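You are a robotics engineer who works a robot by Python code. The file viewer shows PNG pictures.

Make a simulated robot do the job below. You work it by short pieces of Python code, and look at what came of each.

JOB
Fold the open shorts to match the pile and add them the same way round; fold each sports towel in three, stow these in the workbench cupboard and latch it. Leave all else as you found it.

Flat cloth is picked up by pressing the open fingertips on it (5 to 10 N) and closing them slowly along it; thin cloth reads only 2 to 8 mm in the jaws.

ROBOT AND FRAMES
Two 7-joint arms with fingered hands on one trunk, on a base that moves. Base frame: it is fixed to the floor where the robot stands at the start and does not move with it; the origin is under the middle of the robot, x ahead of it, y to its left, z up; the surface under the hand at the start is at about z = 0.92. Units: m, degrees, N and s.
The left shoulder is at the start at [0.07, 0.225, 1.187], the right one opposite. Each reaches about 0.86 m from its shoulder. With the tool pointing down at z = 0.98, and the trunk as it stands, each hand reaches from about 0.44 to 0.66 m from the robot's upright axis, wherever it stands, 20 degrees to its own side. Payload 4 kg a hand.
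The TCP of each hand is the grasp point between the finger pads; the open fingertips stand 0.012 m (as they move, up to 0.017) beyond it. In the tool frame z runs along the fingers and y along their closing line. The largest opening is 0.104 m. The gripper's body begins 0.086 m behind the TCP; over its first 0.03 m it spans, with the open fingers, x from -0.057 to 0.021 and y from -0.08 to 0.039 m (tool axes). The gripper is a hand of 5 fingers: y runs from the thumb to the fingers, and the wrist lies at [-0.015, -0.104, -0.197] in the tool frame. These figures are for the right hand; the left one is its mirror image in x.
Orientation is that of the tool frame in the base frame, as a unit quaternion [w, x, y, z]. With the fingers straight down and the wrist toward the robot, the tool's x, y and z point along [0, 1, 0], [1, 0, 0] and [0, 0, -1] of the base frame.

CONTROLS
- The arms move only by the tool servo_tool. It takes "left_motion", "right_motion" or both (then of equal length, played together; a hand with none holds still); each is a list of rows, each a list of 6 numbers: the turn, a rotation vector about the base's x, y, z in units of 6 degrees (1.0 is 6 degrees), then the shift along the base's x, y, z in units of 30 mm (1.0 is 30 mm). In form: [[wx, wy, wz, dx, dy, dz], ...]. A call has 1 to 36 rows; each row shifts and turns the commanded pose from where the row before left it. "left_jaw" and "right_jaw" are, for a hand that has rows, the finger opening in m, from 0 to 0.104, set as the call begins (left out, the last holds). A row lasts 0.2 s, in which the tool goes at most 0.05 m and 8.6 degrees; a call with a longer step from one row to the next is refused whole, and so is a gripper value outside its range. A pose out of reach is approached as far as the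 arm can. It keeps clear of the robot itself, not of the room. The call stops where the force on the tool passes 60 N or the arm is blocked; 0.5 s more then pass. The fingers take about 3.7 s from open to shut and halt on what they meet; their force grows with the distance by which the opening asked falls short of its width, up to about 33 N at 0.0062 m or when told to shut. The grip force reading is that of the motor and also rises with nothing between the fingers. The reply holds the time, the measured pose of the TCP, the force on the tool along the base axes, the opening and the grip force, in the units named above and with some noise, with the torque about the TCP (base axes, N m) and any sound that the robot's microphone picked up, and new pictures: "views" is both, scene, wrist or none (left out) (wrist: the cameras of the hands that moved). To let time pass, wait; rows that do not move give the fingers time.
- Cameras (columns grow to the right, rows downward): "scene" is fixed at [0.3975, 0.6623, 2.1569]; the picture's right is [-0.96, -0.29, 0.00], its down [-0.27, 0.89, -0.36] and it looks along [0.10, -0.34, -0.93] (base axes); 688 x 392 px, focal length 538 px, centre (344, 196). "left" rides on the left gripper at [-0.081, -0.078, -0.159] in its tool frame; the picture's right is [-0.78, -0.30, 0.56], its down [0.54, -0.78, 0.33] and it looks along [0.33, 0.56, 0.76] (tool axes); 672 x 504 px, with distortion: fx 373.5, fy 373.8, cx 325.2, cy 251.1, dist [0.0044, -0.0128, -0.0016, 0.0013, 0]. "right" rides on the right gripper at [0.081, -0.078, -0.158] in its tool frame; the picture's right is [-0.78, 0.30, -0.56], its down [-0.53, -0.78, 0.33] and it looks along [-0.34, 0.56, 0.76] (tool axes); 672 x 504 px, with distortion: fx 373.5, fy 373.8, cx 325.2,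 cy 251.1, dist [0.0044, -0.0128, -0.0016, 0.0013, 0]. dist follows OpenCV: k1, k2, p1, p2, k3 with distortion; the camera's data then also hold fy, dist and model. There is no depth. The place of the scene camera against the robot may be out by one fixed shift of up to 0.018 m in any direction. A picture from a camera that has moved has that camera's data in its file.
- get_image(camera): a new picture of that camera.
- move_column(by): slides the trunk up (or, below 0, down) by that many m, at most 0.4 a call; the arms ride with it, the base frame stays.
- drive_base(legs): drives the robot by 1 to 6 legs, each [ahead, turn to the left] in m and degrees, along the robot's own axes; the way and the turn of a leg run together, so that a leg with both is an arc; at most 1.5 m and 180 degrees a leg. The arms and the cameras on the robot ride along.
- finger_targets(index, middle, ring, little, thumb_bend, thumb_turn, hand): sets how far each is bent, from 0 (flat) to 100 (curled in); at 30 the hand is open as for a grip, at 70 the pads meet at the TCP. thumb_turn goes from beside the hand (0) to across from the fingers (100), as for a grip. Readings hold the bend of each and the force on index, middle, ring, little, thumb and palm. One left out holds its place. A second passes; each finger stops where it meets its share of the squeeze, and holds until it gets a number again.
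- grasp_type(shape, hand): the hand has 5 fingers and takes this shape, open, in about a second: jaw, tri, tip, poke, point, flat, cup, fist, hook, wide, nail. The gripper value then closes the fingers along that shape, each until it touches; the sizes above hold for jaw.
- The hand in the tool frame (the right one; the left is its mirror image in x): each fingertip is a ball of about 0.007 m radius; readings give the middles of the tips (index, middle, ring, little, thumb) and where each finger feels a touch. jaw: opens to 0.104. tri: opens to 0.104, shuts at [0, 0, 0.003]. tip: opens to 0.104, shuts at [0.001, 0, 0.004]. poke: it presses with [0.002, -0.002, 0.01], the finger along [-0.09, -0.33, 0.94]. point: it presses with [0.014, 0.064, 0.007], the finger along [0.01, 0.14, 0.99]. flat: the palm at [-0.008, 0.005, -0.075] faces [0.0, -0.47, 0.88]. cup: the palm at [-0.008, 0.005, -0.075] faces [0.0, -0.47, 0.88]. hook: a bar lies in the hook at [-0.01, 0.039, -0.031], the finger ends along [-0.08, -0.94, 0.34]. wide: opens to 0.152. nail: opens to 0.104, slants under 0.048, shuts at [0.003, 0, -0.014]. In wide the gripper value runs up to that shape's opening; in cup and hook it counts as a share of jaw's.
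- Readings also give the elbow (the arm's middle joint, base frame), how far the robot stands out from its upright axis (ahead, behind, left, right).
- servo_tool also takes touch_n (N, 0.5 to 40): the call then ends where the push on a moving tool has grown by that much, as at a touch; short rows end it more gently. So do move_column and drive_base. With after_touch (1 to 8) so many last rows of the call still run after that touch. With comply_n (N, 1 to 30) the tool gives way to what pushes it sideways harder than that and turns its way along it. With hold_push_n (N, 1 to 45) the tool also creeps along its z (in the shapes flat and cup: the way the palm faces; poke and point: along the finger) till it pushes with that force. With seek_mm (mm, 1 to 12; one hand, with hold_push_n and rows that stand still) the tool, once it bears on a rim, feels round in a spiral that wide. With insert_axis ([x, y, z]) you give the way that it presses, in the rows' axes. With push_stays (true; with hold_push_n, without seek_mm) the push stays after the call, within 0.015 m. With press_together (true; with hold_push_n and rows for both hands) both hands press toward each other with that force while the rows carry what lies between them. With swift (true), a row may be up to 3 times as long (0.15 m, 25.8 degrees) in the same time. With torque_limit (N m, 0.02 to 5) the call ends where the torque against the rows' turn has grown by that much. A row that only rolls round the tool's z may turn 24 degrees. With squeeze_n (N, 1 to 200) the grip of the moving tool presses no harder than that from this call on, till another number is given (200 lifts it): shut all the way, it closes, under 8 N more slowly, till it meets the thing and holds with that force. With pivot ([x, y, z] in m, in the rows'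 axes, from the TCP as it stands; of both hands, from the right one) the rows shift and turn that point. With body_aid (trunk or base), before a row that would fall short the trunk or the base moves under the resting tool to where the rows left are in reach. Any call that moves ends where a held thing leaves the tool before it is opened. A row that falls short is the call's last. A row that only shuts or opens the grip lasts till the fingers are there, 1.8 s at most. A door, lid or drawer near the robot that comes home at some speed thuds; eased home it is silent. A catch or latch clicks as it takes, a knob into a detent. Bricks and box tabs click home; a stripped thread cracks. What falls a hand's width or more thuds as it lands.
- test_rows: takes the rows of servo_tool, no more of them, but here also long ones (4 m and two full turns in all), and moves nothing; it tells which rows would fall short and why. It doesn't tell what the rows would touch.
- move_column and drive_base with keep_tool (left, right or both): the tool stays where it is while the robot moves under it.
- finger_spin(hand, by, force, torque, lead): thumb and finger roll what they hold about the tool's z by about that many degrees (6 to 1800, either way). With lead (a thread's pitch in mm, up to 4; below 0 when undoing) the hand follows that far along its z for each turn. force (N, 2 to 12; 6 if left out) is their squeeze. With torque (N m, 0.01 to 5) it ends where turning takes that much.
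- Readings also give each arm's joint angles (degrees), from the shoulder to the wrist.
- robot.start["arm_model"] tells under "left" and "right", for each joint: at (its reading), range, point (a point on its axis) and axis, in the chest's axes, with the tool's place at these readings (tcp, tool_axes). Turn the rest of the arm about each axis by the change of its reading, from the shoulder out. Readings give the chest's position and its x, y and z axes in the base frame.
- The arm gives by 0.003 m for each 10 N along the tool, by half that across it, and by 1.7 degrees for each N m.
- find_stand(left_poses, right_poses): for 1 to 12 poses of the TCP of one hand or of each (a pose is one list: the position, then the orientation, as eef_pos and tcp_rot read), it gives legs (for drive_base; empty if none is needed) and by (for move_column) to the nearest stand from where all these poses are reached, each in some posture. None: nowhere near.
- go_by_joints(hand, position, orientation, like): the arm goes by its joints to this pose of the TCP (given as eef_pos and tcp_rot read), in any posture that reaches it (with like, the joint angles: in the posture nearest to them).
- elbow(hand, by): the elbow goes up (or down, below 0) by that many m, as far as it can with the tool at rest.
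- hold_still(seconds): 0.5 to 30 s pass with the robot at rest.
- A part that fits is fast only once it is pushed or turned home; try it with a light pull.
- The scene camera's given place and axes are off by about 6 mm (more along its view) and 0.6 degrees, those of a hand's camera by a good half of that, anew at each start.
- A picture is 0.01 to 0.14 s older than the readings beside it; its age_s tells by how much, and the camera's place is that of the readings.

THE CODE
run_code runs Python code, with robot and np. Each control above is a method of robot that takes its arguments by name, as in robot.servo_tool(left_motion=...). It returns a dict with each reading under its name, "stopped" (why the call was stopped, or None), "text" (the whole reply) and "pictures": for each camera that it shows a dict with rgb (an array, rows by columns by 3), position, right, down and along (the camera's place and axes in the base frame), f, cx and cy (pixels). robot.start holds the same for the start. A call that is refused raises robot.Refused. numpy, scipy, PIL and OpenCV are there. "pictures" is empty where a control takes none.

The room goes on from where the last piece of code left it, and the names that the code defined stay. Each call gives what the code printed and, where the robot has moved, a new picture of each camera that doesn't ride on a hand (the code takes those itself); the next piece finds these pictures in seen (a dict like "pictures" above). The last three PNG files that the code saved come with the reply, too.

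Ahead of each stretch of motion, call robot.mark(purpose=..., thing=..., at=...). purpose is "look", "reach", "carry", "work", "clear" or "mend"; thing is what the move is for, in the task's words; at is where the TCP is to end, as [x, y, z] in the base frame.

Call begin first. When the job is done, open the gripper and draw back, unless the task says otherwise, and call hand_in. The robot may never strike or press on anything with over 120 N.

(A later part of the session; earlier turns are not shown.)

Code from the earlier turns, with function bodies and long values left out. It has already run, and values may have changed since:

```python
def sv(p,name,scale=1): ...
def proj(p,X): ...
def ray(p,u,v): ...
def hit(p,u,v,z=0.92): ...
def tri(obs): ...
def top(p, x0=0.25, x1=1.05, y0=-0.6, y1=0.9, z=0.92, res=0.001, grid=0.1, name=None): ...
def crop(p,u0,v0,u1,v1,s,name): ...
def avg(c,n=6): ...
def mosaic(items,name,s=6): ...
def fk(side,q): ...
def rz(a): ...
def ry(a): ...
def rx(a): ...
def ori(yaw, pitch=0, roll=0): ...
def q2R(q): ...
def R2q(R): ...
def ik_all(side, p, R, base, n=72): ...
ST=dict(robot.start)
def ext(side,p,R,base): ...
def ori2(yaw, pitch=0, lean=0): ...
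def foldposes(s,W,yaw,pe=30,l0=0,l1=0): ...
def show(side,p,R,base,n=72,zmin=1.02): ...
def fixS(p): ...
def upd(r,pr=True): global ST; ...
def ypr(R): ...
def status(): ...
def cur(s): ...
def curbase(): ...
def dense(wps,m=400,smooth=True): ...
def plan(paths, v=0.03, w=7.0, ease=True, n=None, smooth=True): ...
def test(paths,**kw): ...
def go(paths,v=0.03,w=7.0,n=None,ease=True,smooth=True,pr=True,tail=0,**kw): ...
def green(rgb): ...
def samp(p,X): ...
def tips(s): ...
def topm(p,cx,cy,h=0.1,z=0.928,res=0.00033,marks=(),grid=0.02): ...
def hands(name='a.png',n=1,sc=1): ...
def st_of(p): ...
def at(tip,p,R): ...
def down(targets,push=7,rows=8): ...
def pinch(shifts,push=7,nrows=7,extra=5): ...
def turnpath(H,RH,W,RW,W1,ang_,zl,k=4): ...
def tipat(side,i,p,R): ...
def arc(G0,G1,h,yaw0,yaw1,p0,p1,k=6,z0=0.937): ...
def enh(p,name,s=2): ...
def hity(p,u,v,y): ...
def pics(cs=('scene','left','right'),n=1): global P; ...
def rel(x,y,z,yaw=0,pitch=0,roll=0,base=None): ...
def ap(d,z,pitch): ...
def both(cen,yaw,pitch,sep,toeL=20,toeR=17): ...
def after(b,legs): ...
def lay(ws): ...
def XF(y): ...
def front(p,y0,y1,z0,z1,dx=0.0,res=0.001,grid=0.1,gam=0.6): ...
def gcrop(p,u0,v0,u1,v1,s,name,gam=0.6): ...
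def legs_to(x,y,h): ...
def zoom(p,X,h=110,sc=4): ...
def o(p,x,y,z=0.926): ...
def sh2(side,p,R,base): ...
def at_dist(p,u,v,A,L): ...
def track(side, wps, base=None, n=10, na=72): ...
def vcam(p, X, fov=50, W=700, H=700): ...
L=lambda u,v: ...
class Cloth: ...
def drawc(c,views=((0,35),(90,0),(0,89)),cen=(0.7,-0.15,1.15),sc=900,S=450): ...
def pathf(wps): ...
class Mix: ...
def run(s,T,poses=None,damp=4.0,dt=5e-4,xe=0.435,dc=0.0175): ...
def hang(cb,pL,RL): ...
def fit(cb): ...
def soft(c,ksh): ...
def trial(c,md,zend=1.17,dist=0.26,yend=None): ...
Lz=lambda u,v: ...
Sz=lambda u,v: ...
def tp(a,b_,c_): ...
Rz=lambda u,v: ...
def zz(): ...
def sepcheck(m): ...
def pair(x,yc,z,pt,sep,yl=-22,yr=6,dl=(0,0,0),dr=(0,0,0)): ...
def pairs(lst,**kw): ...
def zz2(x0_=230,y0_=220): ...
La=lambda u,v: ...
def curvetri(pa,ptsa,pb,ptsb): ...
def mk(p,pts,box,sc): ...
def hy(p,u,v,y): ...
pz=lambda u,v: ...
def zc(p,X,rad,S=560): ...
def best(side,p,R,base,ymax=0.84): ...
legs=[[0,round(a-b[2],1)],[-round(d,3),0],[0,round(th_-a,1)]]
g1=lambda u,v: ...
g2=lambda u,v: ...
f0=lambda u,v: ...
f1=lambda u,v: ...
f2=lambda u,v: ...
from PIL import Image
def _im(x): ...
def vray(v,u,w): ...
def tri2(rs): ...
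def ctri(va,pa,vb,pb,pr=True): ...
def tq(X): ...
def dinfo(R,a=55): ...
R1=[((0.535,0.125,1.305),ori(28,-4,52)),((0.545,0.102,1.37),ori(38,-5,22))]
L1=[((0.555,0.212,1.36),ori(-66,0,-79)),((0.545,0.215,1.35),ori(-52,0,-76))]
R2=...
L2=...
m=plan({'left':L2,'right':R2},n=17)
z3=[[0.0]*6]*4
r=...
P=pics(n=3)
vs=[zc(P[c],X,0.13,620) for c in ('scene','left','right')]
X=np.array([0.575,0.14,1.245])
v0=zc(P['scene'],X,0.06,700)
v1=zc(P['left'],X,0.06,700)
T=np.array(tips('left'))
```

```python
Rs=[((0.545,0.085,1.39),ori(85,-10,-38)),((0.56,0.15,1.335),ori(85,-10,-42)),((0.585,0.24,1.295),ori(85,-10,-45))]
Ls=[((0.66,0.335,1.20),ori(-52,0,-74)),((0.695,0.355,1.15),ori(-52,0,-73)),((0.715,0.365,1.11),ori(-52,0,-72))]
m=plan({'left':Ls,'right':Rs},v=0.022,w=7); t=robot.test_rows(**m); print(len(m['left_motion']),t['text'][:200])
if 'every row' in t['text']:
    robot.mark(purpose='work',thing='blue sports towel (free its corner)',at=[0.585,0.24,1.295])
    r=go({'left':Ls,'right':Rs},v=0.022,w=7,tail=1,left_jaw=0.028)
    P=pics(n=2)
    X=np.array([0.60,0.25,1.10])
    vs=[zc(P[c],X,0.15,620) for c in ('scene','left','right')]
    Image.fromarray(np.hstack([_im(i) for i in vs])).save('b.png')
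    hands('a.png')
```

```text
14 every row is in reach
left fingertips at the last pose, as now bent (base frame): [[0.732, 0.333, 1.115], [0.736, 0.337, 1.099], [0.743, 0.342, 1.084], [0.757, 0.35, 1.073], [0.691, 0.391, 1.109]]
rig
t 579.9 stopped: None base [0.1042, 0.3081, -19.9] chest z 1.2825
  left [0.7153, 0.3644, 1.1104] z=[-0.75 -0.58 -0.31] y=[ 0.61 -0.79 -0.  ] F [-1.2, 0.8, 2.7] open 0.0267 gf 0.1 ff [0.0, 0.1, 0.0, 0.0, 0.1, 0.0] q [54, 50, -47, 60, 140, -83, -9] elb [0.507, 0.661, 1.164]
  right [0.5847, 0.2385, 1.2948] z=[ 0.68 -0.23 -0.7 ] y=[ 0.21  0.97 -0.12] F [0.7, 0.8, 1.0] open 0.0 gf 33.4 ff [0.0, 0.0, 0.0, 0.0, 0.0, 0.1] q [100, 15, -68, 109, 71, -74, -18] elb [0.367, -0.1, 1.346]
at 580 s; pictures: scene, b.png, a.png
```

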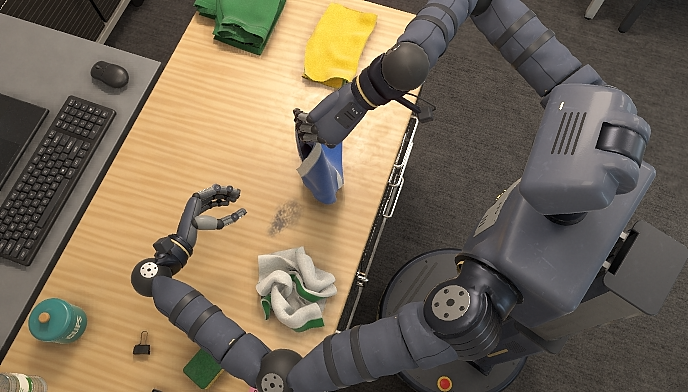

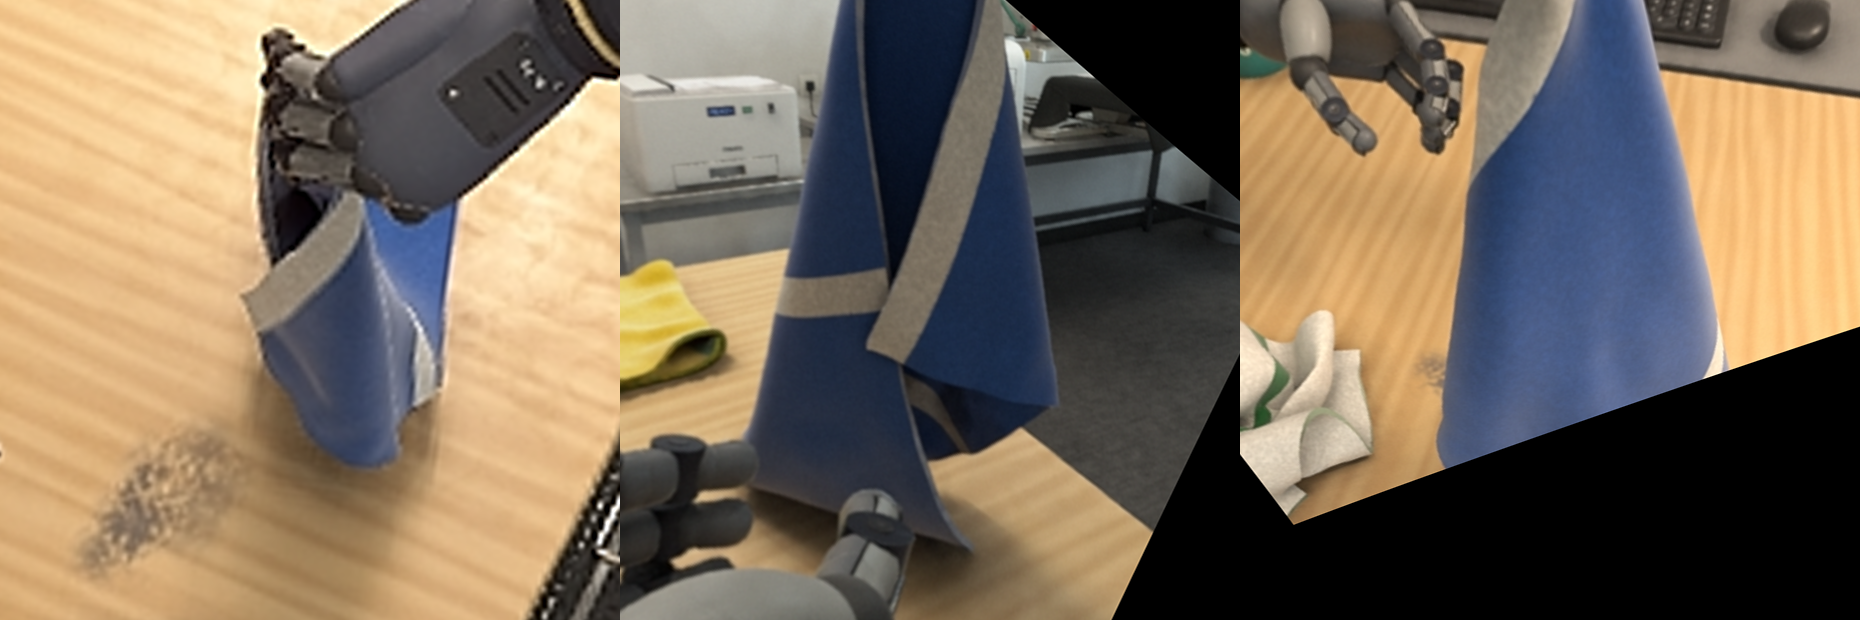

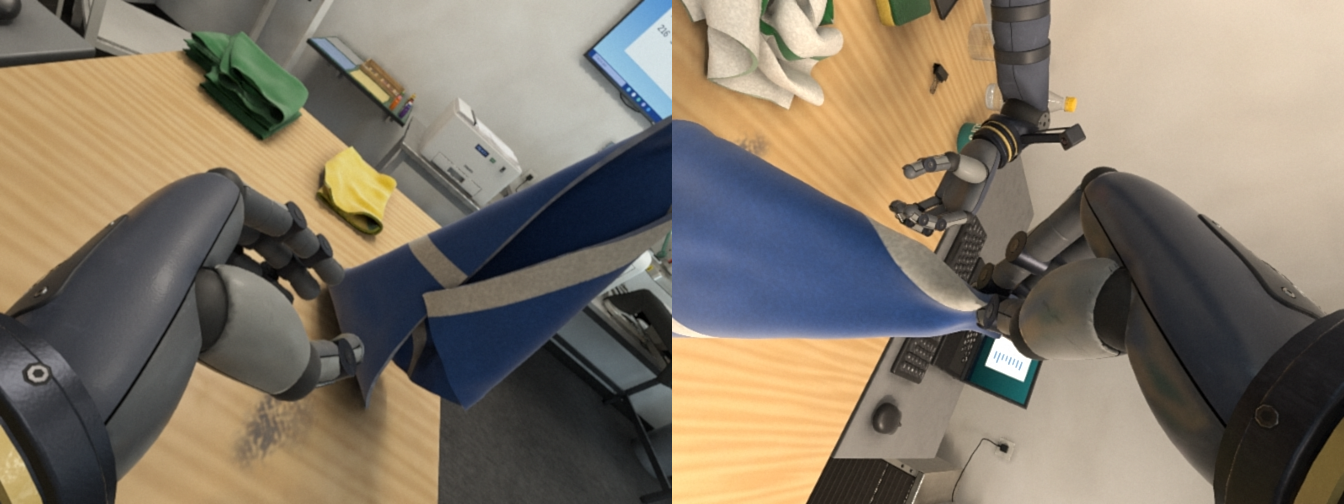

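```python
print(P['left']['position'])
# scene camera corrected by the left finger tips (about 2.5 px to the left)
T=np.array(tips('left'))
for i in (4,0): print(i,np.round(proj(P['scene'],T[i]),1))
Image.fromarray(P['scene']['rgb']).crop((200,160,280,240)).resize((800,800),Image.BICUBIC).save('a.png')
for nm,a_,b_ in [('corner',(241,295),(248,347)),('stripe end',(259,331),(283,363)),('bulge',(385,463),(436,402))]:
    print(nm,tri2([vray(vs[0],*a_),vray(vs[1],*b_)]))
ctri(vs[1],[(258,310),(275,270),(300,200),(325,130)],vs[0],[(241,295),(270,268),(300,243),(330,212),(352,193)])
print('inner edge')
ctri(vs[1],[(267,268),(262,200),(252,120)],vs[0],[(290,300),(275,265),(268,230),(264,190),(266,150)])
```

```text
[0.7653 0.505  1.2372]
4 [246.1 210.7]
0 [240.9 191.7]
corner (array([0.63584317, 0.25340218, 1.09131243]), [0.00028576639090289443, 0.0002857663909028253])
stripe end (array([0.62198933, 0.26292036, 1.08275283]), [0.001216557552382477, 0.0012165575523824797])
bulge (array([0.54263543, 0.28519454, 1.04569616]), [0.0021837928507131114, 0.002183792850713014])
(258, 310) [255. 282.] [0.6289 0.2509 1.1075] 0.0
(275, 270) [256. 281.] [0.624  0.2588 1.1285] 0.0
(300, 200) [266. 272.] [0.615  0.2655 1.1602] 0.0
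(325, 130) [278. 261.] [0.6061 0.2705 1.189 ] 0.0
inner edge
(267, 268) [275. 264.] [0.6207 0.2455 1.1245] 0.0001
(262, 200) [269. 235.] [0.6227 0.2465 1.157 ] 0.0
(252, 120) [265. 196.] [0.6253 0.2445 1.1911] 0.0
at 580 s; pictures: a.png
```

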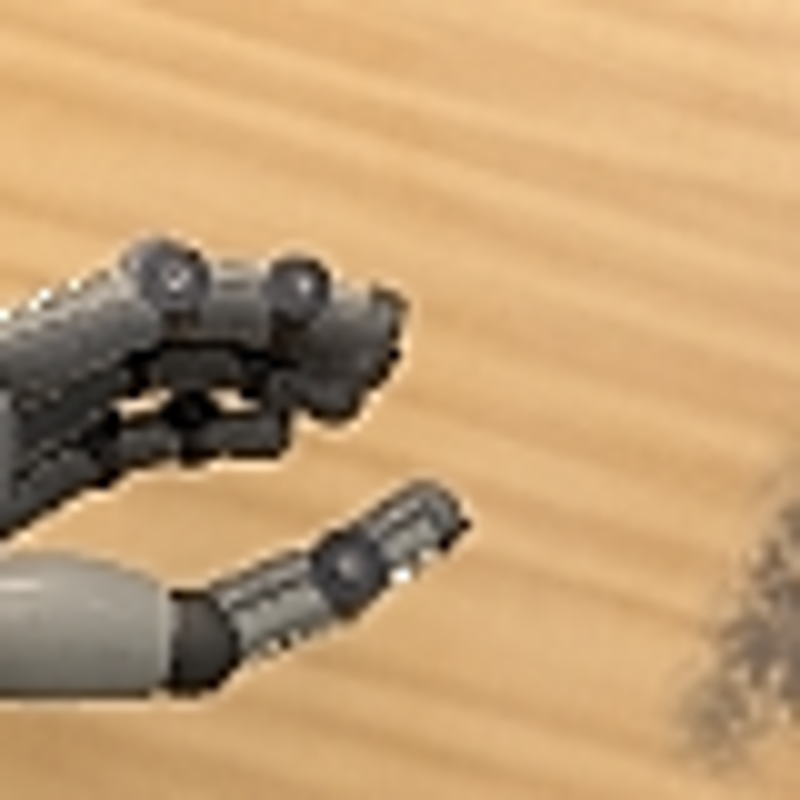

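```python
Rs=[((0.565,0.315,1.275),ori(95,-10,-48))]
Ls=[((0.695,0.36,1.095),ori(-76,0,-68))]
m=plan({'left':Ls,'right':Rs},v=0.015,w=5); t=robot.test_rows(**m); print(len(m['left_motion']),t['text'][:200])
if 'every row' in t['text']:
    robot.mark(purpose='work',thing='blue sports towel (free its corner)',at=[0.565,0.315,1.275])
    r=go({'left':Ls,'right':Rs},v=0.015,w=5,tail=1)
    P=pics(n=2)
    X=np.array([0.60,0.32,1.08])
    vs=[zc(P[c],X,0.12,620) for c in ('scene','left','right')]
    Image.fromarray(np.hstack([_im(i) for i in vs])).save('b.png')
    hands('a.png')
```

```text
8 every row is in reach
left fingertips at the last pose, as now bent (base frame): [[0.694, 0.338, 1.099], [0.7, 0.34, 1.083], [0.71, 0.341, 1.069], [0.727, 0.343, 1.059], [0.687, 0.381, 1.093]]
right 
t 582.7 stopped: None base [0.1042, 0.3081, -19.9] chest z 1.2811
  left [0.6947, 0.3613, 1.0948] z=[-0.9  -0.23 -0.38] y=[ 0.24 -0.97  0.01] F [-1.9, -0.9, 3.0] open 0.0267 gf 0.1 ff [0.0, 0.0, 0.0, 0.1, 0.0, 0.1] q [66, 36, -53, 38, 131, -109, -23] elb [0.55, 0.578, 1.178]
  right [0.5653, 0.3154, 1.2755] z=[ 0.75 -0.11 -0.66] y=[ 0.04  0.99 -0.12] F [1.1, -0.2, 1.3] open 0.0 gf 33.0 ff [0.1, 0.1, 0.1, 0.1, 0.0, 0.0] q [99, 8, -71, 111, 67, -69, -18] elb [0.388, -0.062, 1.34]
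at 584 s; pictures: scene, b.png, a.png
```

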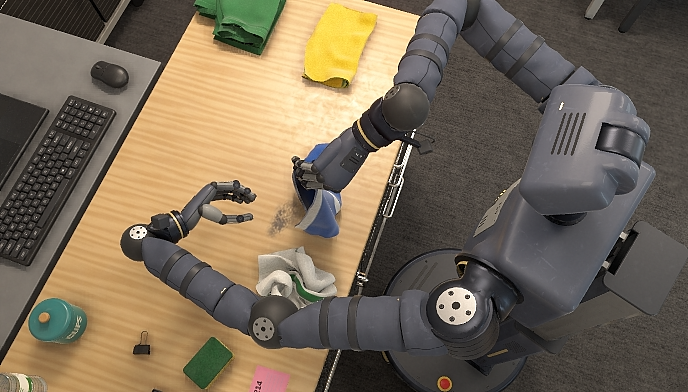

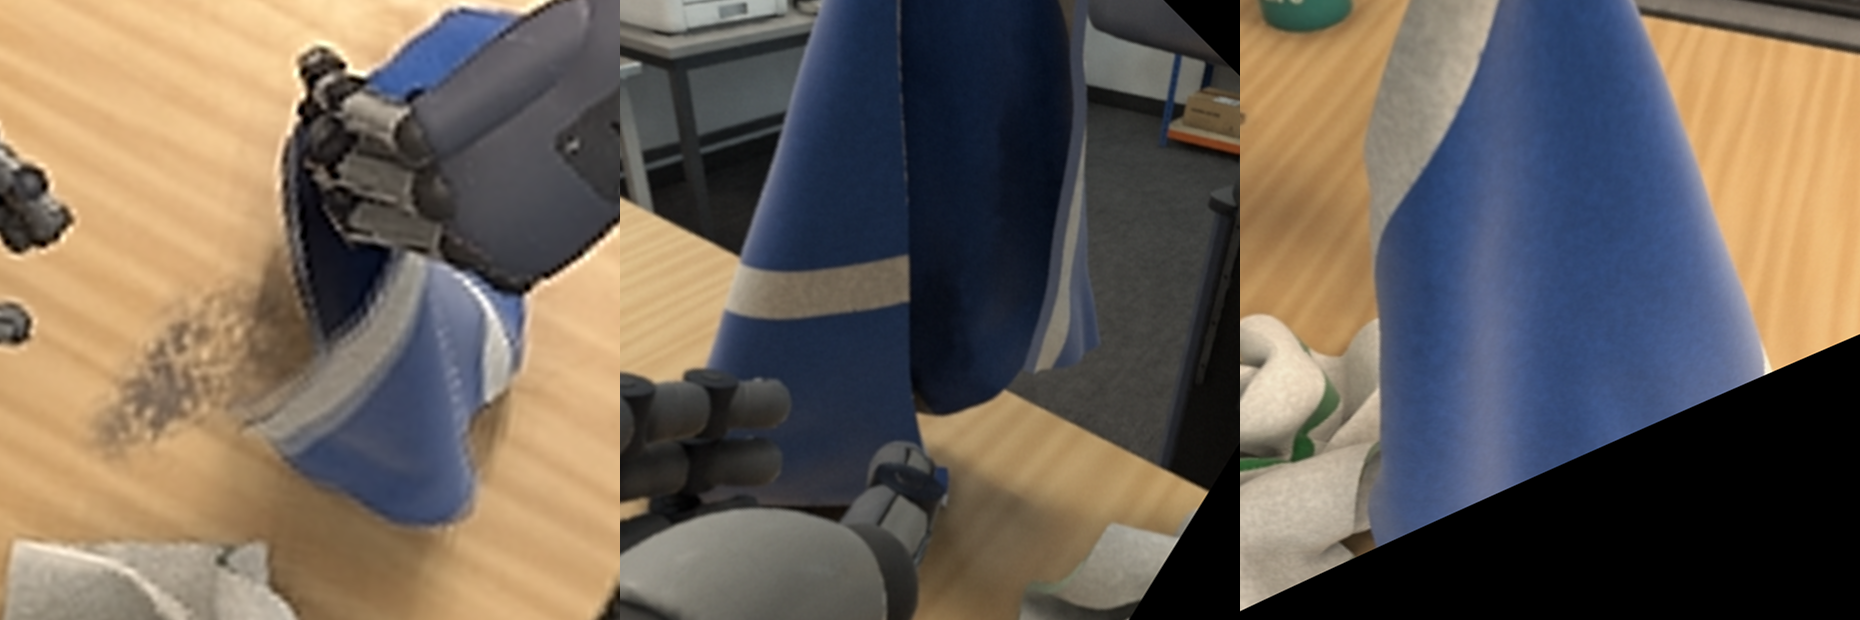

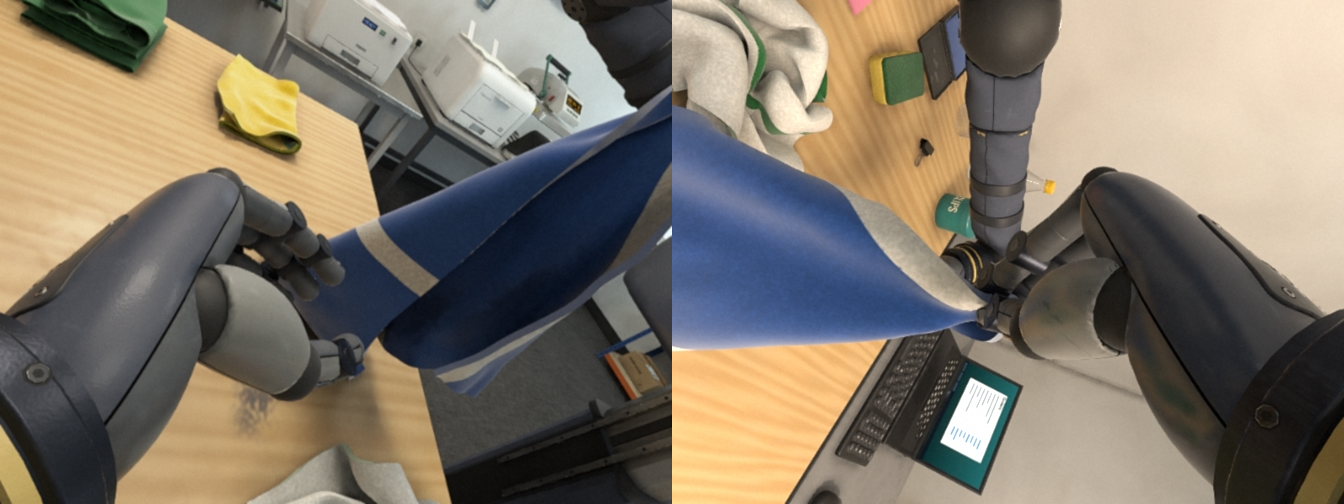

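```python
print(P['left']['position'])
def shifted(v,dr,dd=0):
    w=dict(v); w['position']=np.array(v['position'])-dr*np.array(v['right'])-dd*np.array(v['down']); return w
T=np.array(tips('left'))
for i in (4,0,1): print(i,np.round(proj(vs[0],T[i])),np.round(proj(vs[1],T[i])))
X=np.array([0.61,0.37,1.08])
v0=zc(P['scene'],X,0.05,700); v1=zc(P['left'],X,0.05,700)
Image.fromarray(np.hstack([v0['rgb'],v1['rgb']])).save('b.png')
for nm,a_,b_ in [('corner',(243,427),(410,372)),('stripe end',(283,458),(436,368)),('bulge',(440,525),(479,345))]:
    print(nm,tri2([vray(vs[0],*a_),vray(vs[1],*b_)]))
```

```text
[0.7873 0.4674 1.2299]
4 [ 32. 325.] [290. 489.]
0 [ 71. 224.] [156. 421.]
1 [ 59. 234.] [147. 476.]
corner (array([0.60106893, 0.3692359 , 1.07208147]), [0.002660344861737511, 0.00266034486173757])
stripe end (array([0.58283148, 0.37021033, 1.06360072]), [0.0026346241140042825, 0.0026346241140043675])
bulge (array([0.51975058, 0.35794638, 1.03537518]), [0.0008002419727574642, 0.0008002419727574135])
at 584 s; pictures: b.png
```

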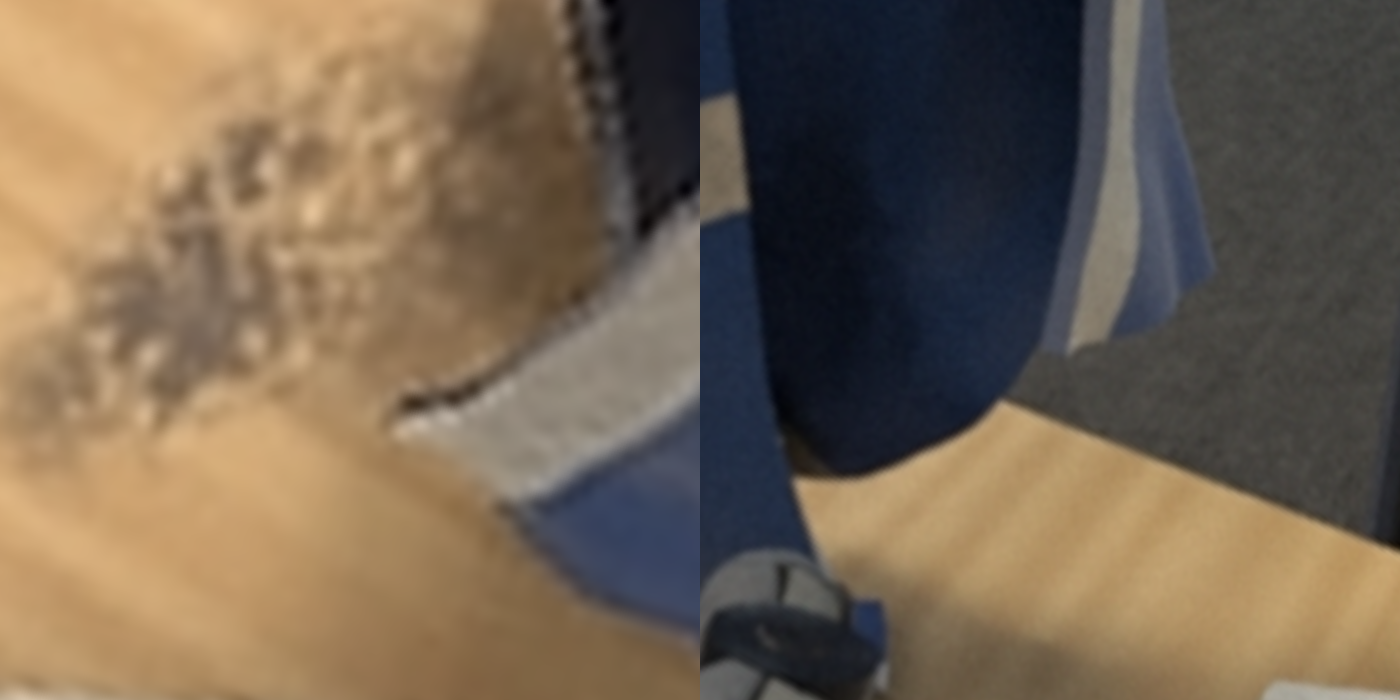

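```python
w0=shifted(v0,-0.007,-0.001); w1=shifted(v1,-0.002,-0.0043)
print(tri2([vray(w0,395,418),vray(w1,355,352)]))
print(tri2([vray(w0,503,507),vray(w1,400,343)]))
print(tri2([vray(w0,620,610),vray(w1,470,318)]))
E=ctri(w0,[(470,385),(540,335),(600,280),(650,230),(700,185)],w1,[(355,352),(366,280),(382,200),(391,100),(394,0),(396,-100)])
```

```text
(array([0.5958781 , 0.36624419, 1.06337515]), [0.0007926468122311836, 0.0007926468122312261])
(array([0.57732776, 0.36511417, 1.05254099]), [0.0012314358515985698, 0.001231435851598601])
(array([0.55545541, 0.36711301, 1.04499013]), [0.0005205836287738995, 0.0005205836287739275])
(470, 385) [385. 171.] [0.5848 0.3644 1.0898] 0.0
(540, 335) [395. -27.] [0.5759 0.361  1.1177] 0.0
(600, 280) [ 396. -100.] [0.5709 0.3554 1.1271] 0.0029
(650, 230) [ 396. -100.] [0.5679 0.3495 1.1265] 0.0071
(700, 185) [ 396. -100.] [0.5646 0.3438 1.1259] 0.0109
at 584 s; pictures: none, as the robot has not moved
```

```python
Rg=ori(-80,0,-64); pg=np.array([0.576,0.365,1.072])
robot.mark(purpose='reach',thing='corner of the blue sports towel',at=list(pg))
r=go({'left':[(pg-0.05*Rg[:,2]+[0,-0.005,0],Rg),(pg,Rg)]},v=0.014,tail=1)
P=pics(n=2)
vs=[zc(P[c],pg,0.05,620) for c in ('scene','left')]
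Image.fromarray(np.hstack([_im(i) for i in vs])).save('b.png')
```

```text
t 586.4 stopped: None base [0.1042, 0.3081, -19.9] chest z 1.2813
  left [0.5758, 0.3641, 1.0719] z=[-0.88 -0.15 -0.44] y=[ 0.17 -0.98 -0.  ] F [-1.0, 0.6, 4.2] open 0.0267 gf 0.0 ff [0.1, 0.1, 0.0, 0.0, 0.0, 0.0] q [49, 54, -52, 82, 137, -90, -17] elb [0.489, 0.683, 1.157]
  right [0.5653, 0.3152, 1.2755] z=[ 0.75 -0.11 -0.66] y=[ 0.04  0.99 -0.12] F [0.6, 0.4, 1.1] open 0.0 gf 33.4 ff [0.0, 0.0, 0.0, 0.1, 0.0, 0.0] q [99, 8, -71, 111, 67, -69, -18] elb [0.388, -0.062, 1.34]
at 586 s; pictures: scene, b.png
```

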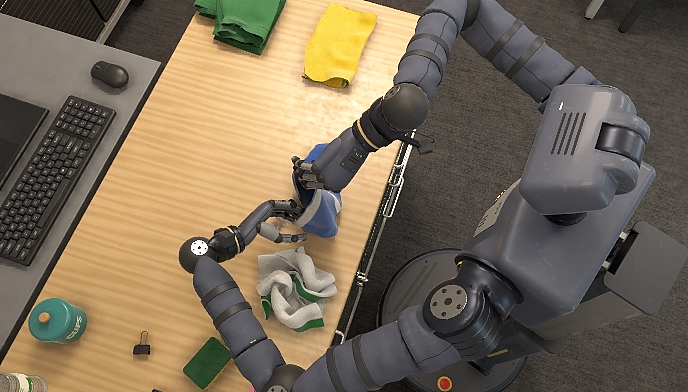

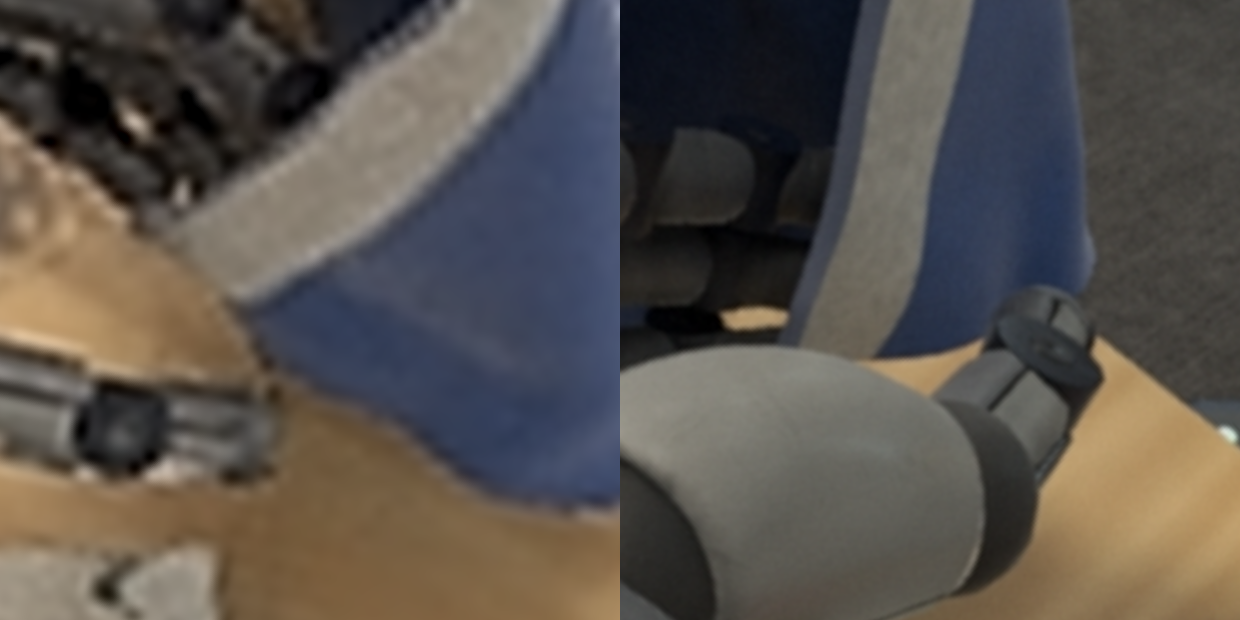

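```python
r=robot.servo_tool(left_motion=[[0.0]*6]*7,left_jaw=0.0); upd(r)
print(pair(0.395,0.09,1.385,0,0.218))
b=curbase(); c_,s_=np.cos(np.radians(b[2])),np.sin(np.radians(b[2]))
def W(x,y,z): return np.array([b[0]+c_*x-s_*y,b[1]+s_*x+c_*y,z])
Lh=[((0.572,0.338,1.17),ori(-66,0,-48)),((0.555,0.29,1.29),ori(-52,3,-22)),(W(0.43,0.079,1.385),ori(-22+b[2],8,0))]
Rh=[((0.55,0.22,1.33),ori(60,-5,-30)),((0.505,0.12,1.375),ori(20,3,-12)),(W(0.43,-0.137,1.385),ori(6+b[2],8,0))]
m=plan({'left':Lh,'right':Rh},v=0.028,w=7.5); t=robot.test_rows(**m); print(len(m['left_motion']),t['text'][:200]); sepcheck(m)
track('left',Lh,b,n=5); track('right',Rh,b,n=5)
hands('a.png')
```

```text
t 589.4 stopped: None base [0.1042, 0.3081, -19.9] chest z 1.2813
  left [0.5759, 0.3642, 1.0721] z=[-0.88 -0.15 -0.44] y=[ 0.17 -0.98 -0.  ] F [-1.1, 0.5, 4.6] open 0.0 gf 32.8 ff [0.1, 0.1, 0.1, 0.1, 0.0, 0.0] q [49, 54, -52, 82, 137, -90, -17] elb [0.489, 0.683, 1.157]
  right [0.5652, 0.3153, 1.2754] z=[ 0.75 -0.11 -0.66] y=[ 0.04  0.99 -0.12] F [0.6, 0.6, 0.8] open 0.0 gf 33.2 ff [0.0, 0.1, 0.0, 0.1, 0.0, 0.1] q [99, 8, -71, 111, 67, -69, -18] elb [0.388, -0.062, 1.34]
((array([0.39937437, 0.20711219, 1.385     ]), array([[ 0.41151436,  0.91140328,  0.        ],
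       [ 0.91140328, -0.41151436,  0.        ],
       [ 0.        ,  0.        , -1.        ]])), (array([ 0.39062563, -0.01071219,  1.385     ]), array([[-0.06453231,  0.99791562,  0.        ],
       [ 0.99791562,  0.06453231,  0.        ],
       [ 0.        ,  0.        , -1.        ]])))
18 every row is in reach
left fingertips at the last pose, as now bent (base frame): [[0.535, 0.227, 1.38], [0.543, 0.241, 1.381], [0.554, 0.257, 1.385], [0.564, 0.268, 1.397], [0.531, 0.239, 1.38]]
righ
[0.209 0.207 0.206 0.204 0.202 0.2   0.199 0.198 0.197 0.196 0.196 0.197
 0.198 0.201 0.205 0.21  0.214 0.216]
   (array([0.57, 0.35, 1.13]), 30, [55, 62, -52, 96, 134, -78, -7], array([0.48, 0.71, 1.19]))
   (array([0.57, 0.33, 1.19]), 36, [63, 66, -48, 108, 124, -72, 10], array([0.48, 0.73, 1.22]))
   (array([0.56, 0.3 , 1.27]), 27, [81, 61, -49, 117, 107, -76, 34], array([0.5 , 0.7 , 1.27]))
   (array([0.55, 0.27, 1.33]), 25, [97, 48, -50, 118, 94, -90, 50], array([0.54, 0.64, 1.32]))
   (array([0.54, 0.24, 1.39]), 19, [117, 38, -63, 114, 90, -96, 57], array([0.53, 0.59, 1.41]))
   (array([0.56, 0.26, 1.31]), 34, [105, 11, -67, 108, 75, -80, -4], array([ 0.37, -0.08,  1.37]))
   (array([0.54, 0.2 , 1.34]), 28, [112, 17, -67, 105, 83, -87, 12], array([ 0.34, -0.1 ,  1.41]))
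   (array([0.51, 0.14, 1.37]), 26, [119, 27, -70, 107, 91, -89, 31], array([ 0.29, -0.14,  1.43]))
   (array([0.49, 0.08, 1.38]), 23, [125, 37, -74, 112, 93, -92, 50], array([ 0.24, -0.18,  1.44]))
   (array([0.46, 0.03, 1.38]), 24, [137, 46, -85, 116, 96, -91, 66], array([ 0.17, -0.19,  1.46]))
at 590 s; pictures: scene, a.png
```

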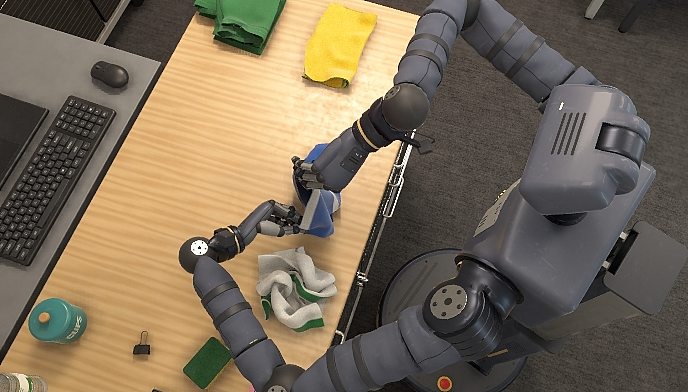

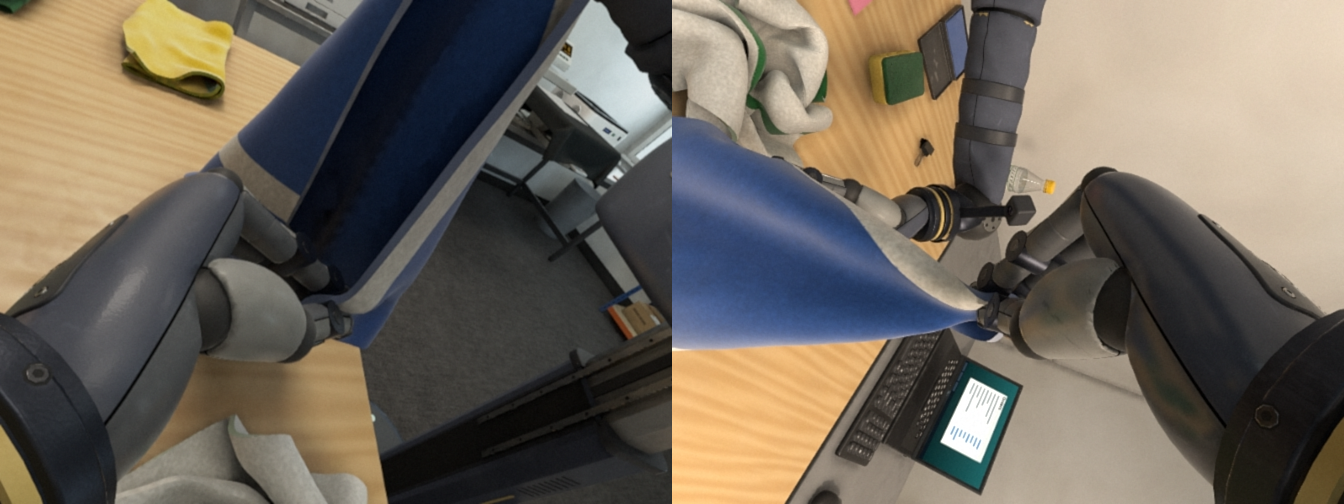

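```python
Lh=[((0.572,0.338,1.17),ori(-66,0,-48)),((0.555,0.29,1.29),ori(-50,3,-22)),(W(0.43,0.077,1.385),ori(-14+b[2],8,0))]
Rh=[((0.55,0.22,1.33),ori(60,-5,-30)),((0.505,0.12,1.375),ori(24,3,-12)),(W(0.43,-0.135,1.385),ori(14+b[2],8,0))]
robot.mark(purpose='carry',thing='blue sports towel',at=list(Lh[-1][0]))
r=go({'left':Lh,'right':Rh},v=0.024,w=6.5,tail=1)
hands('a.png')
```

```text
t 594.0 stopped: None base [0.1042, 0.3081, -19.9] chest z 1.2824
  left [0.5352, 0.2336, 1.3842] z=[ 0.11 -0.08 -0.99] y=[ 0.82 -0.55  0.14] F [-1.9, 0.9, -0.4] open 0.0 gf 32.9 ff [0.1, 0.1, 0.0, 0.0, 0.1, 0.0] q [118, 35, -63, 114, 87, -102, 66] elb [0.536, 0.575, 1.422]
  right [0.4635, 0.0348, 1.3847] z=[ 0.13 -0.01 -0.99] y=[ 0.99 -0.1   0.14] F [-1.9, 0.3, 1.9] open 0.0 gf 33.0 ff [0.0, 0.0, 0.0, 0.0, 0.0, 0.0] q [115, 44, -59, 116, 88, -102, 59] elb [0.228, -0.206, 1.396]
at 596 s; pictures: scene, a.png
```

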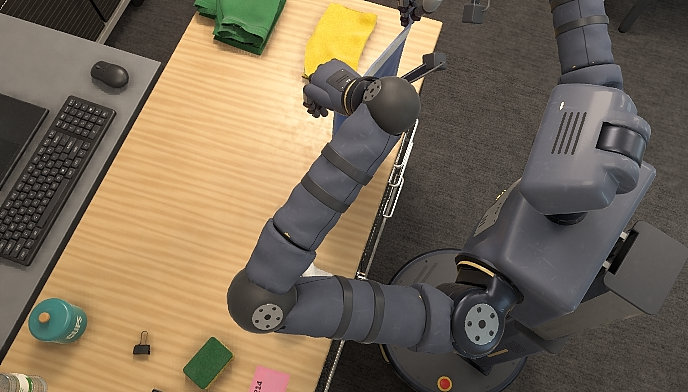

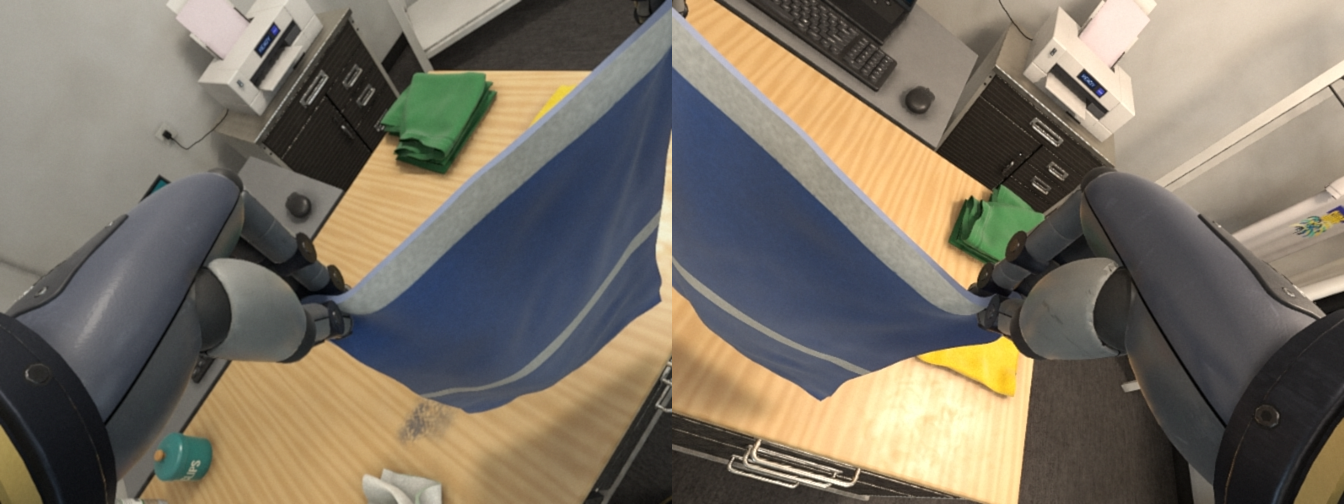

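```python
from scipy.optimize import least_squares
b=curbase()
def lg(v): return [[-0.06,v[0]],[v[1],0],[0.03,v[2]]]
sol=least_squares(lambda v:(np.array(after(b[:3],lg(v)))[:3]-[0.0,0.11,-2.3])*[1,1,0.01],[85,-0.19,-67]).x
legs=[[float(round(a,3)),float(round(t_,1))] for a,t_ in lg(sol)]; print(legs,after(b[:3],legs),ST['stands out'])
```

```text
Traceback (most recent call last):
  File "code229", line 4, in <module>
    sol=least_squares(lambda v:(np.array(after(b[:3],lg(v)))[:3]-[0.0,0.11,-2.3])*[1,1,0.01],[85,-0.19,-67]).x
        ~~~~~~~~~~~~~^^^^^^^^^^^^^^^^^^^^^^^^^^^^^^^^^^^^^^^^^^^^^^^^^^^^^^^^^^^^^^^^^^^^^^^^^^^^^^^^^^^^^^^
  File "code229", line 4, in <lambda>
    sol=least_squares(lambda v:(np.array(after(b[:3],lg(v)))[:3]-[0.0,0.11,-2.3])*[1,1,0.01],[85,-0.19,-67]).x
                                         ~~~~~^^^^^^^^^^^^^
  File "code85", line 12, in after
    return (x,y,h,b[3])
                  ~^^^
IndexError: tuple index out of range
at 596 s; pictures: none, as the robot has not moved
```

```python
sol=least_squares(lambda v:(np.array(after(b,lg(v)))[:3]-[0.0,0.11,-2.3])*[1,1,0.01],[85,-0.19,-67]).x
legs=[[float(round(a,3)),float(round(t_,1))] for a,t_ in lg(sol)]; print(legs,after(b,legs),ST['stands out'])
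assert 70<legs[0][1]<100
robot.mark(purpose='carry',thing='blue sports towel',at=[0.43,0.17,1.385])
r=robot.drive_base(legs=legs); upd(r)
hands('a.png')
```

```text
[[-0.06, 87.7], [-0.207, 0.0], [0.03, -70.1]] (np.float64(3.7970909566968636e-05), np.float64(0.10963323114835427), -2.299999999999983, 1.2824) [0.48, 0.27, 0.47, 0.52]
t 605.4 stopped: None base [0.0058, 0.1112, 0.8] chest z 1.2824
  left [0.4373, 0.1949, 1.3845] z=[ 0.13 -0.04 -0.99] y=[ 0.97 -0.22  0.14] F [-0.4, 1.1, -0.1] open 0.0 gf 33.2 ff [0.0, 0.1, 0.1, 0.1, 0.0, 0.0] q [118, 35, -63, 114, 87, -101, 66] elb [0.316, 0.514, 1.421]
  right [0.4422, -0.0172, 1.3853] z=[ 0.13  0.04 -0.99] y=[0.96 0.26 0.14] F [1.0, 0.2, 2.3] open 0.0 gf 32.4 ff [0.0, 0.1, 0.0, 0.0, 0.1, 0.0] q [115, 44, -59, 116, 88, -102, 59] elb [0.309, -0.326, 1.396]
at 608 s; pictures: scene, a.png
```

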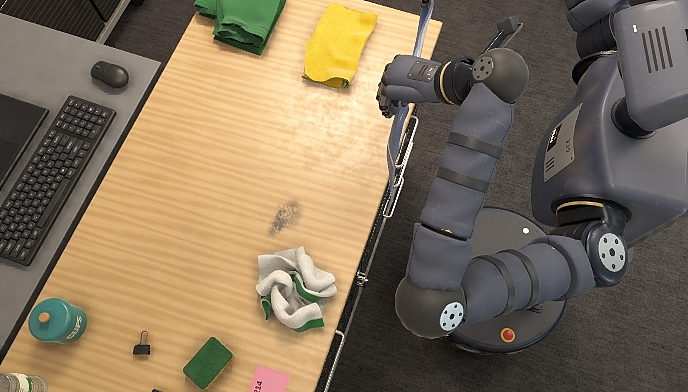

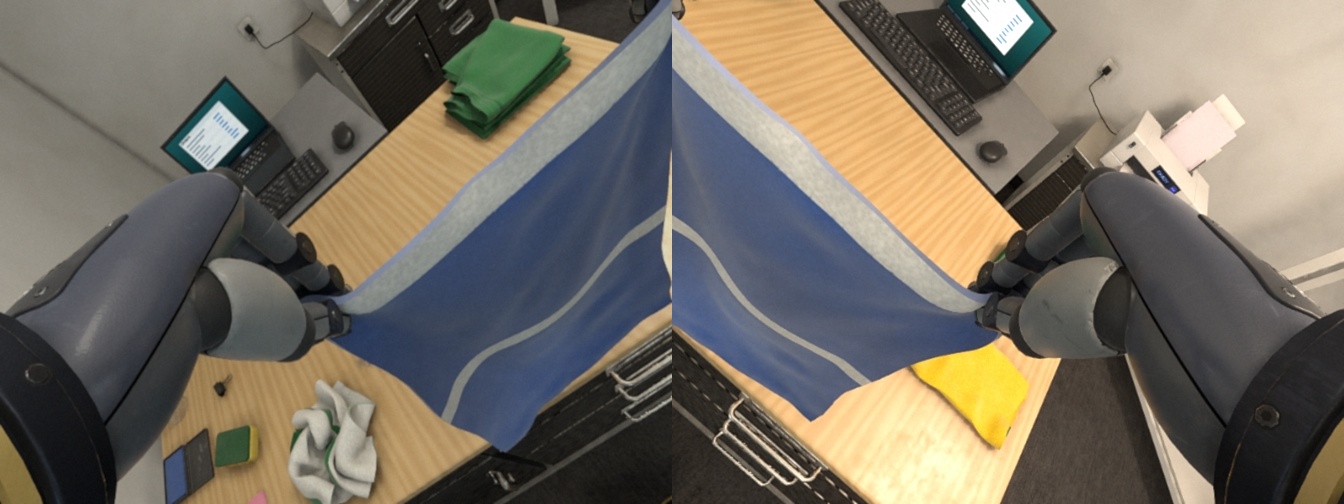

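```python
yc=0.092; S=0.214
kw=dict(yl=-14,yr=14)
lay=[(0.405,yc,1.35,10,S),(0.398,yc,1.305,10,S),(0.47,yc,1.293,10,S),(0.56,yc,1.258,10,S),(0.65,yc,1.175,10,S)]
rest=[(0.715,yc,1.11,10,S),(0.772,yc,1.04,10,S),(0.73,yc,1.04,16,S),(0.665,yc,1.012,26,S),(0.615,yc,0.975,34,S),(0.597,yc,0.952,38,S)]
pp=pairs(lay+rest,**kw); print(type(pp))
m=plan(pp,v=0.03); t=robot.test_rows(**m); print(len(m['left_motion']),t['text'][:400])
track('left',pp['left'],curbase(),n=8); track('right',pp['right'],curbase(),n=8)
```

```text
<class 'dict'>
29 every row is in reach
left fingertips at the last pose, as now bent (base frame): [[0.606, 0.19, 0.951], [0.608, 0.206, 0.951], [0.609, 0.225, 0.952], [0.608, 0.241, 0.963], [0.6, 0.2, 0.946]]
right fingertips at the last pose, as now bent (base frame): [[0.598, -0.006, 0.951], [0.602, -0.024, 0.951], [0.599, -0.041, 0.951], [0.595, -0.058, 0.962], [0.593, -0.016, 0.949]]
   (array([0.41, 0.21, 1.33]), 16, [118, 43, -67, 128, 88, -94, 70], array([0.29, 0.55, 1.41]))
   (array([0.45, 0.21, 1.3 ]), 17, [110, 43, -70, 127, 78, -90, 67], array([0.31, 0.55, 1.37]))
   (array([0.57, 0.2 , 1.25]), 36, [99, 38, -75, 108, 66, -79, 54], array([0.34, 0.53, 1.33]))
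   (array([0.69, 0.2 , 1.14]), 52, [86, 29, -78, 86, 56, -63, 43], array([0.37, 0.49, 1.27]))
   (array([0.77, 0.19, 1.04]), 40, [79, 17, -79, 55, 56, -47, 29], array([0.39, 0.42, 1.22]))
   (array([0.72, 0.19, 1.04]), 52, [73, 29, -80, 81, 36, -47, 51], array([0.36, 0.48, 1.2 ]))
   (array([0.63, 0.2 , 0.99]), 41, [54, 38, -76, 103, -1, -48, 72], array([0.29, 0.53, 1.13]))
   (array([0.6 , 0.2 , 0.95]), 38, [44, 40, -77, 106, -24, -47, 86], array([0.26, 0.54, 1.1 ]))
   (array([ 0.4 , -0.01,  1.33]), 13, [121, 48, -68, 131, 90, -96, 74], array([ 0.28, -0.34,  1.41]))
   (array([ 0.44, -0.01,  1.3 ]), 14, [113, 49, -71, 130, 80, -92, 70], array([ 0.29, -0.35,  1.38]))
   (array([ 0.57, -0.01,  1.25]), 31, [102, 45, -77, 113, 67, -81, 57], array([ 0.32, -0.33,  1.34]))
   (array([ 0.68, -0.02,  1.14]), 51, [88, 38, -80, 92, 55, -64, 48], array([ 0.35, -0.3 ,  1.27]))
   (array([ 0.77, -0.02,  1.04]), 50, [79, 27, -82, 65, 54, -48, 37], array([ 0.38, -0.24,  1.23]))
   (array([ 0.71, -0.02,  1.04]), 56, [74, 37, -82, 88, 34, -49, 57], array([ 0.35, -0.29,  1.21]))
   (array([ 0.63, -0.02,  0.99]), 36, [57, 46, -82, 108, -4, -52, 82], array([ 0.29, -0.33,  1.15]))
   (array([ 0.59, -0.01,  0.95]), 34, [47, 47, -83, 110, -26, -53, 94], array([ 0.26, -0.34,  1.12]))
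at 608 s; pictures: scene
```

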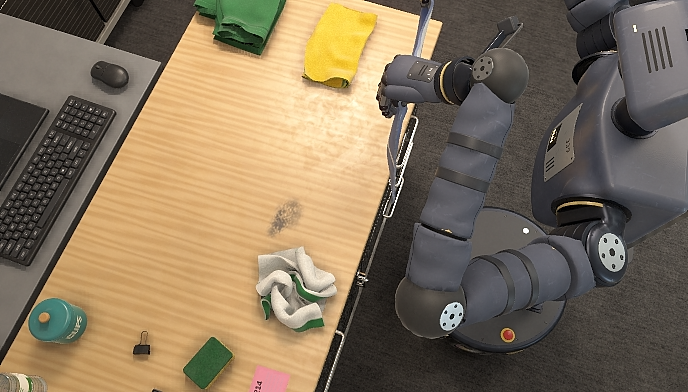

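```python
yc=0.103
lay=[(0.405,yc,1.35,10,S),(0.398,yc,1.303,10,S),(0.47,yc,1.291,10,S),(0.56,yc,1.255,10,S),(0.648,yc,1.175,10,S)]
robot.mark(purpose='work',thing='blue sports towel (lay flat)',at=[0.648,yc,1.175])
r=go(pairs(lay,**kw),v=0.02,tail=1)
P=pics(n=2)
hands('a.png')
```

```text
t 613.3 stopped: None base [0.0058, 0.1112, 0.8] chest z 1.2808
  left [0.6521, 0.2079, 1.1747] z=[ 0.17 -0.05 -0.98] y=[ 0.95 -0.28  0.17] F [-2.0, 1.1, -0.6] open 0.0 gf 32.9 ff [0.0, 0.1, 0.0, 0.0, 0.1, 0.1] q [90, 35, -78, 95, 58, -68, 46] elb [0.354, 0.512, 1.284]
  right [0.6434, -0.0063, 1.175] z=[ 0.17  0.04 -0.98] y=[0.96 0.2  0.17] F [-1.7, -0.9, 2.8] open 0.0 gf 32.3 ff [0.0, 0.0, 0.0, 0.1, 0.1, 0.0] q [91, 40, -79, 100, 57, -71, 53] elb [0.351, -0.307, 1.29]
at 614 s; pictures: scene, a.png
```

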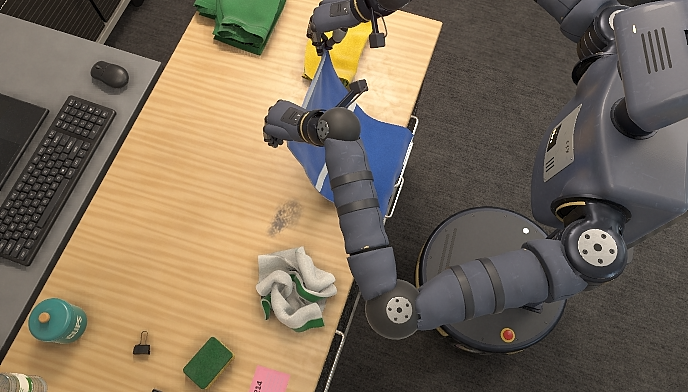

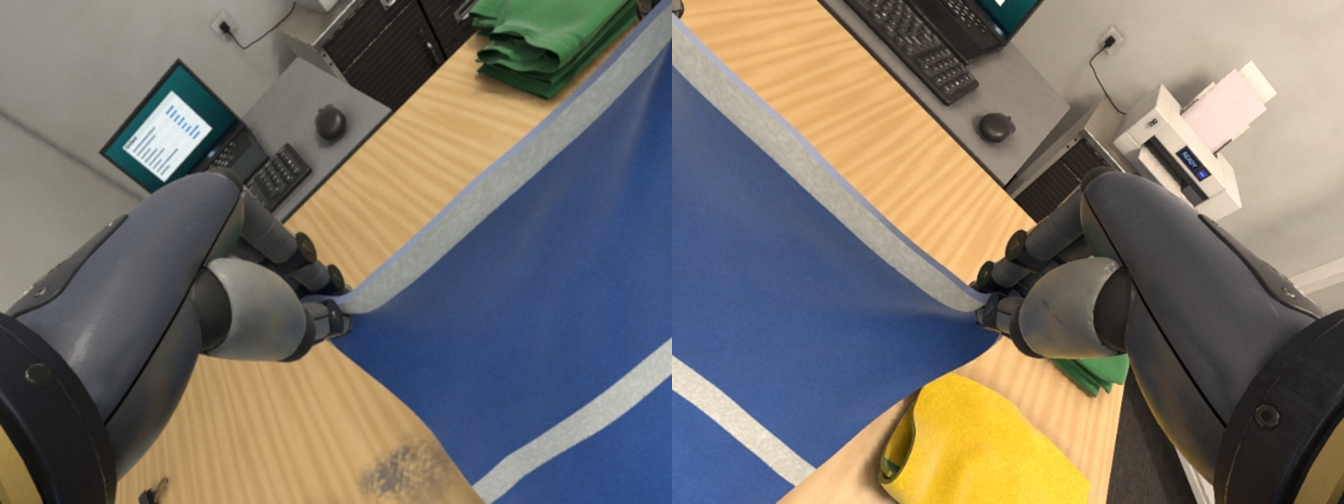

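```python
Image.fromarray(P['scene']['rgb']).crop((330,100,450,240)).resize((840,980),Image.BICUBIC).save('b.png')
t_=topm(P['scene'],0.5,0.1,h=0.17,z=0.924,res=0.0004)
print(type(t_))
(t_ if isinstance(t_,Image.Image) else Image.fromarray(t_)).save('a.png')
```

```text
<class 'numpy.ndarray'>
at 614 s; pictures: b.png, a.png
```

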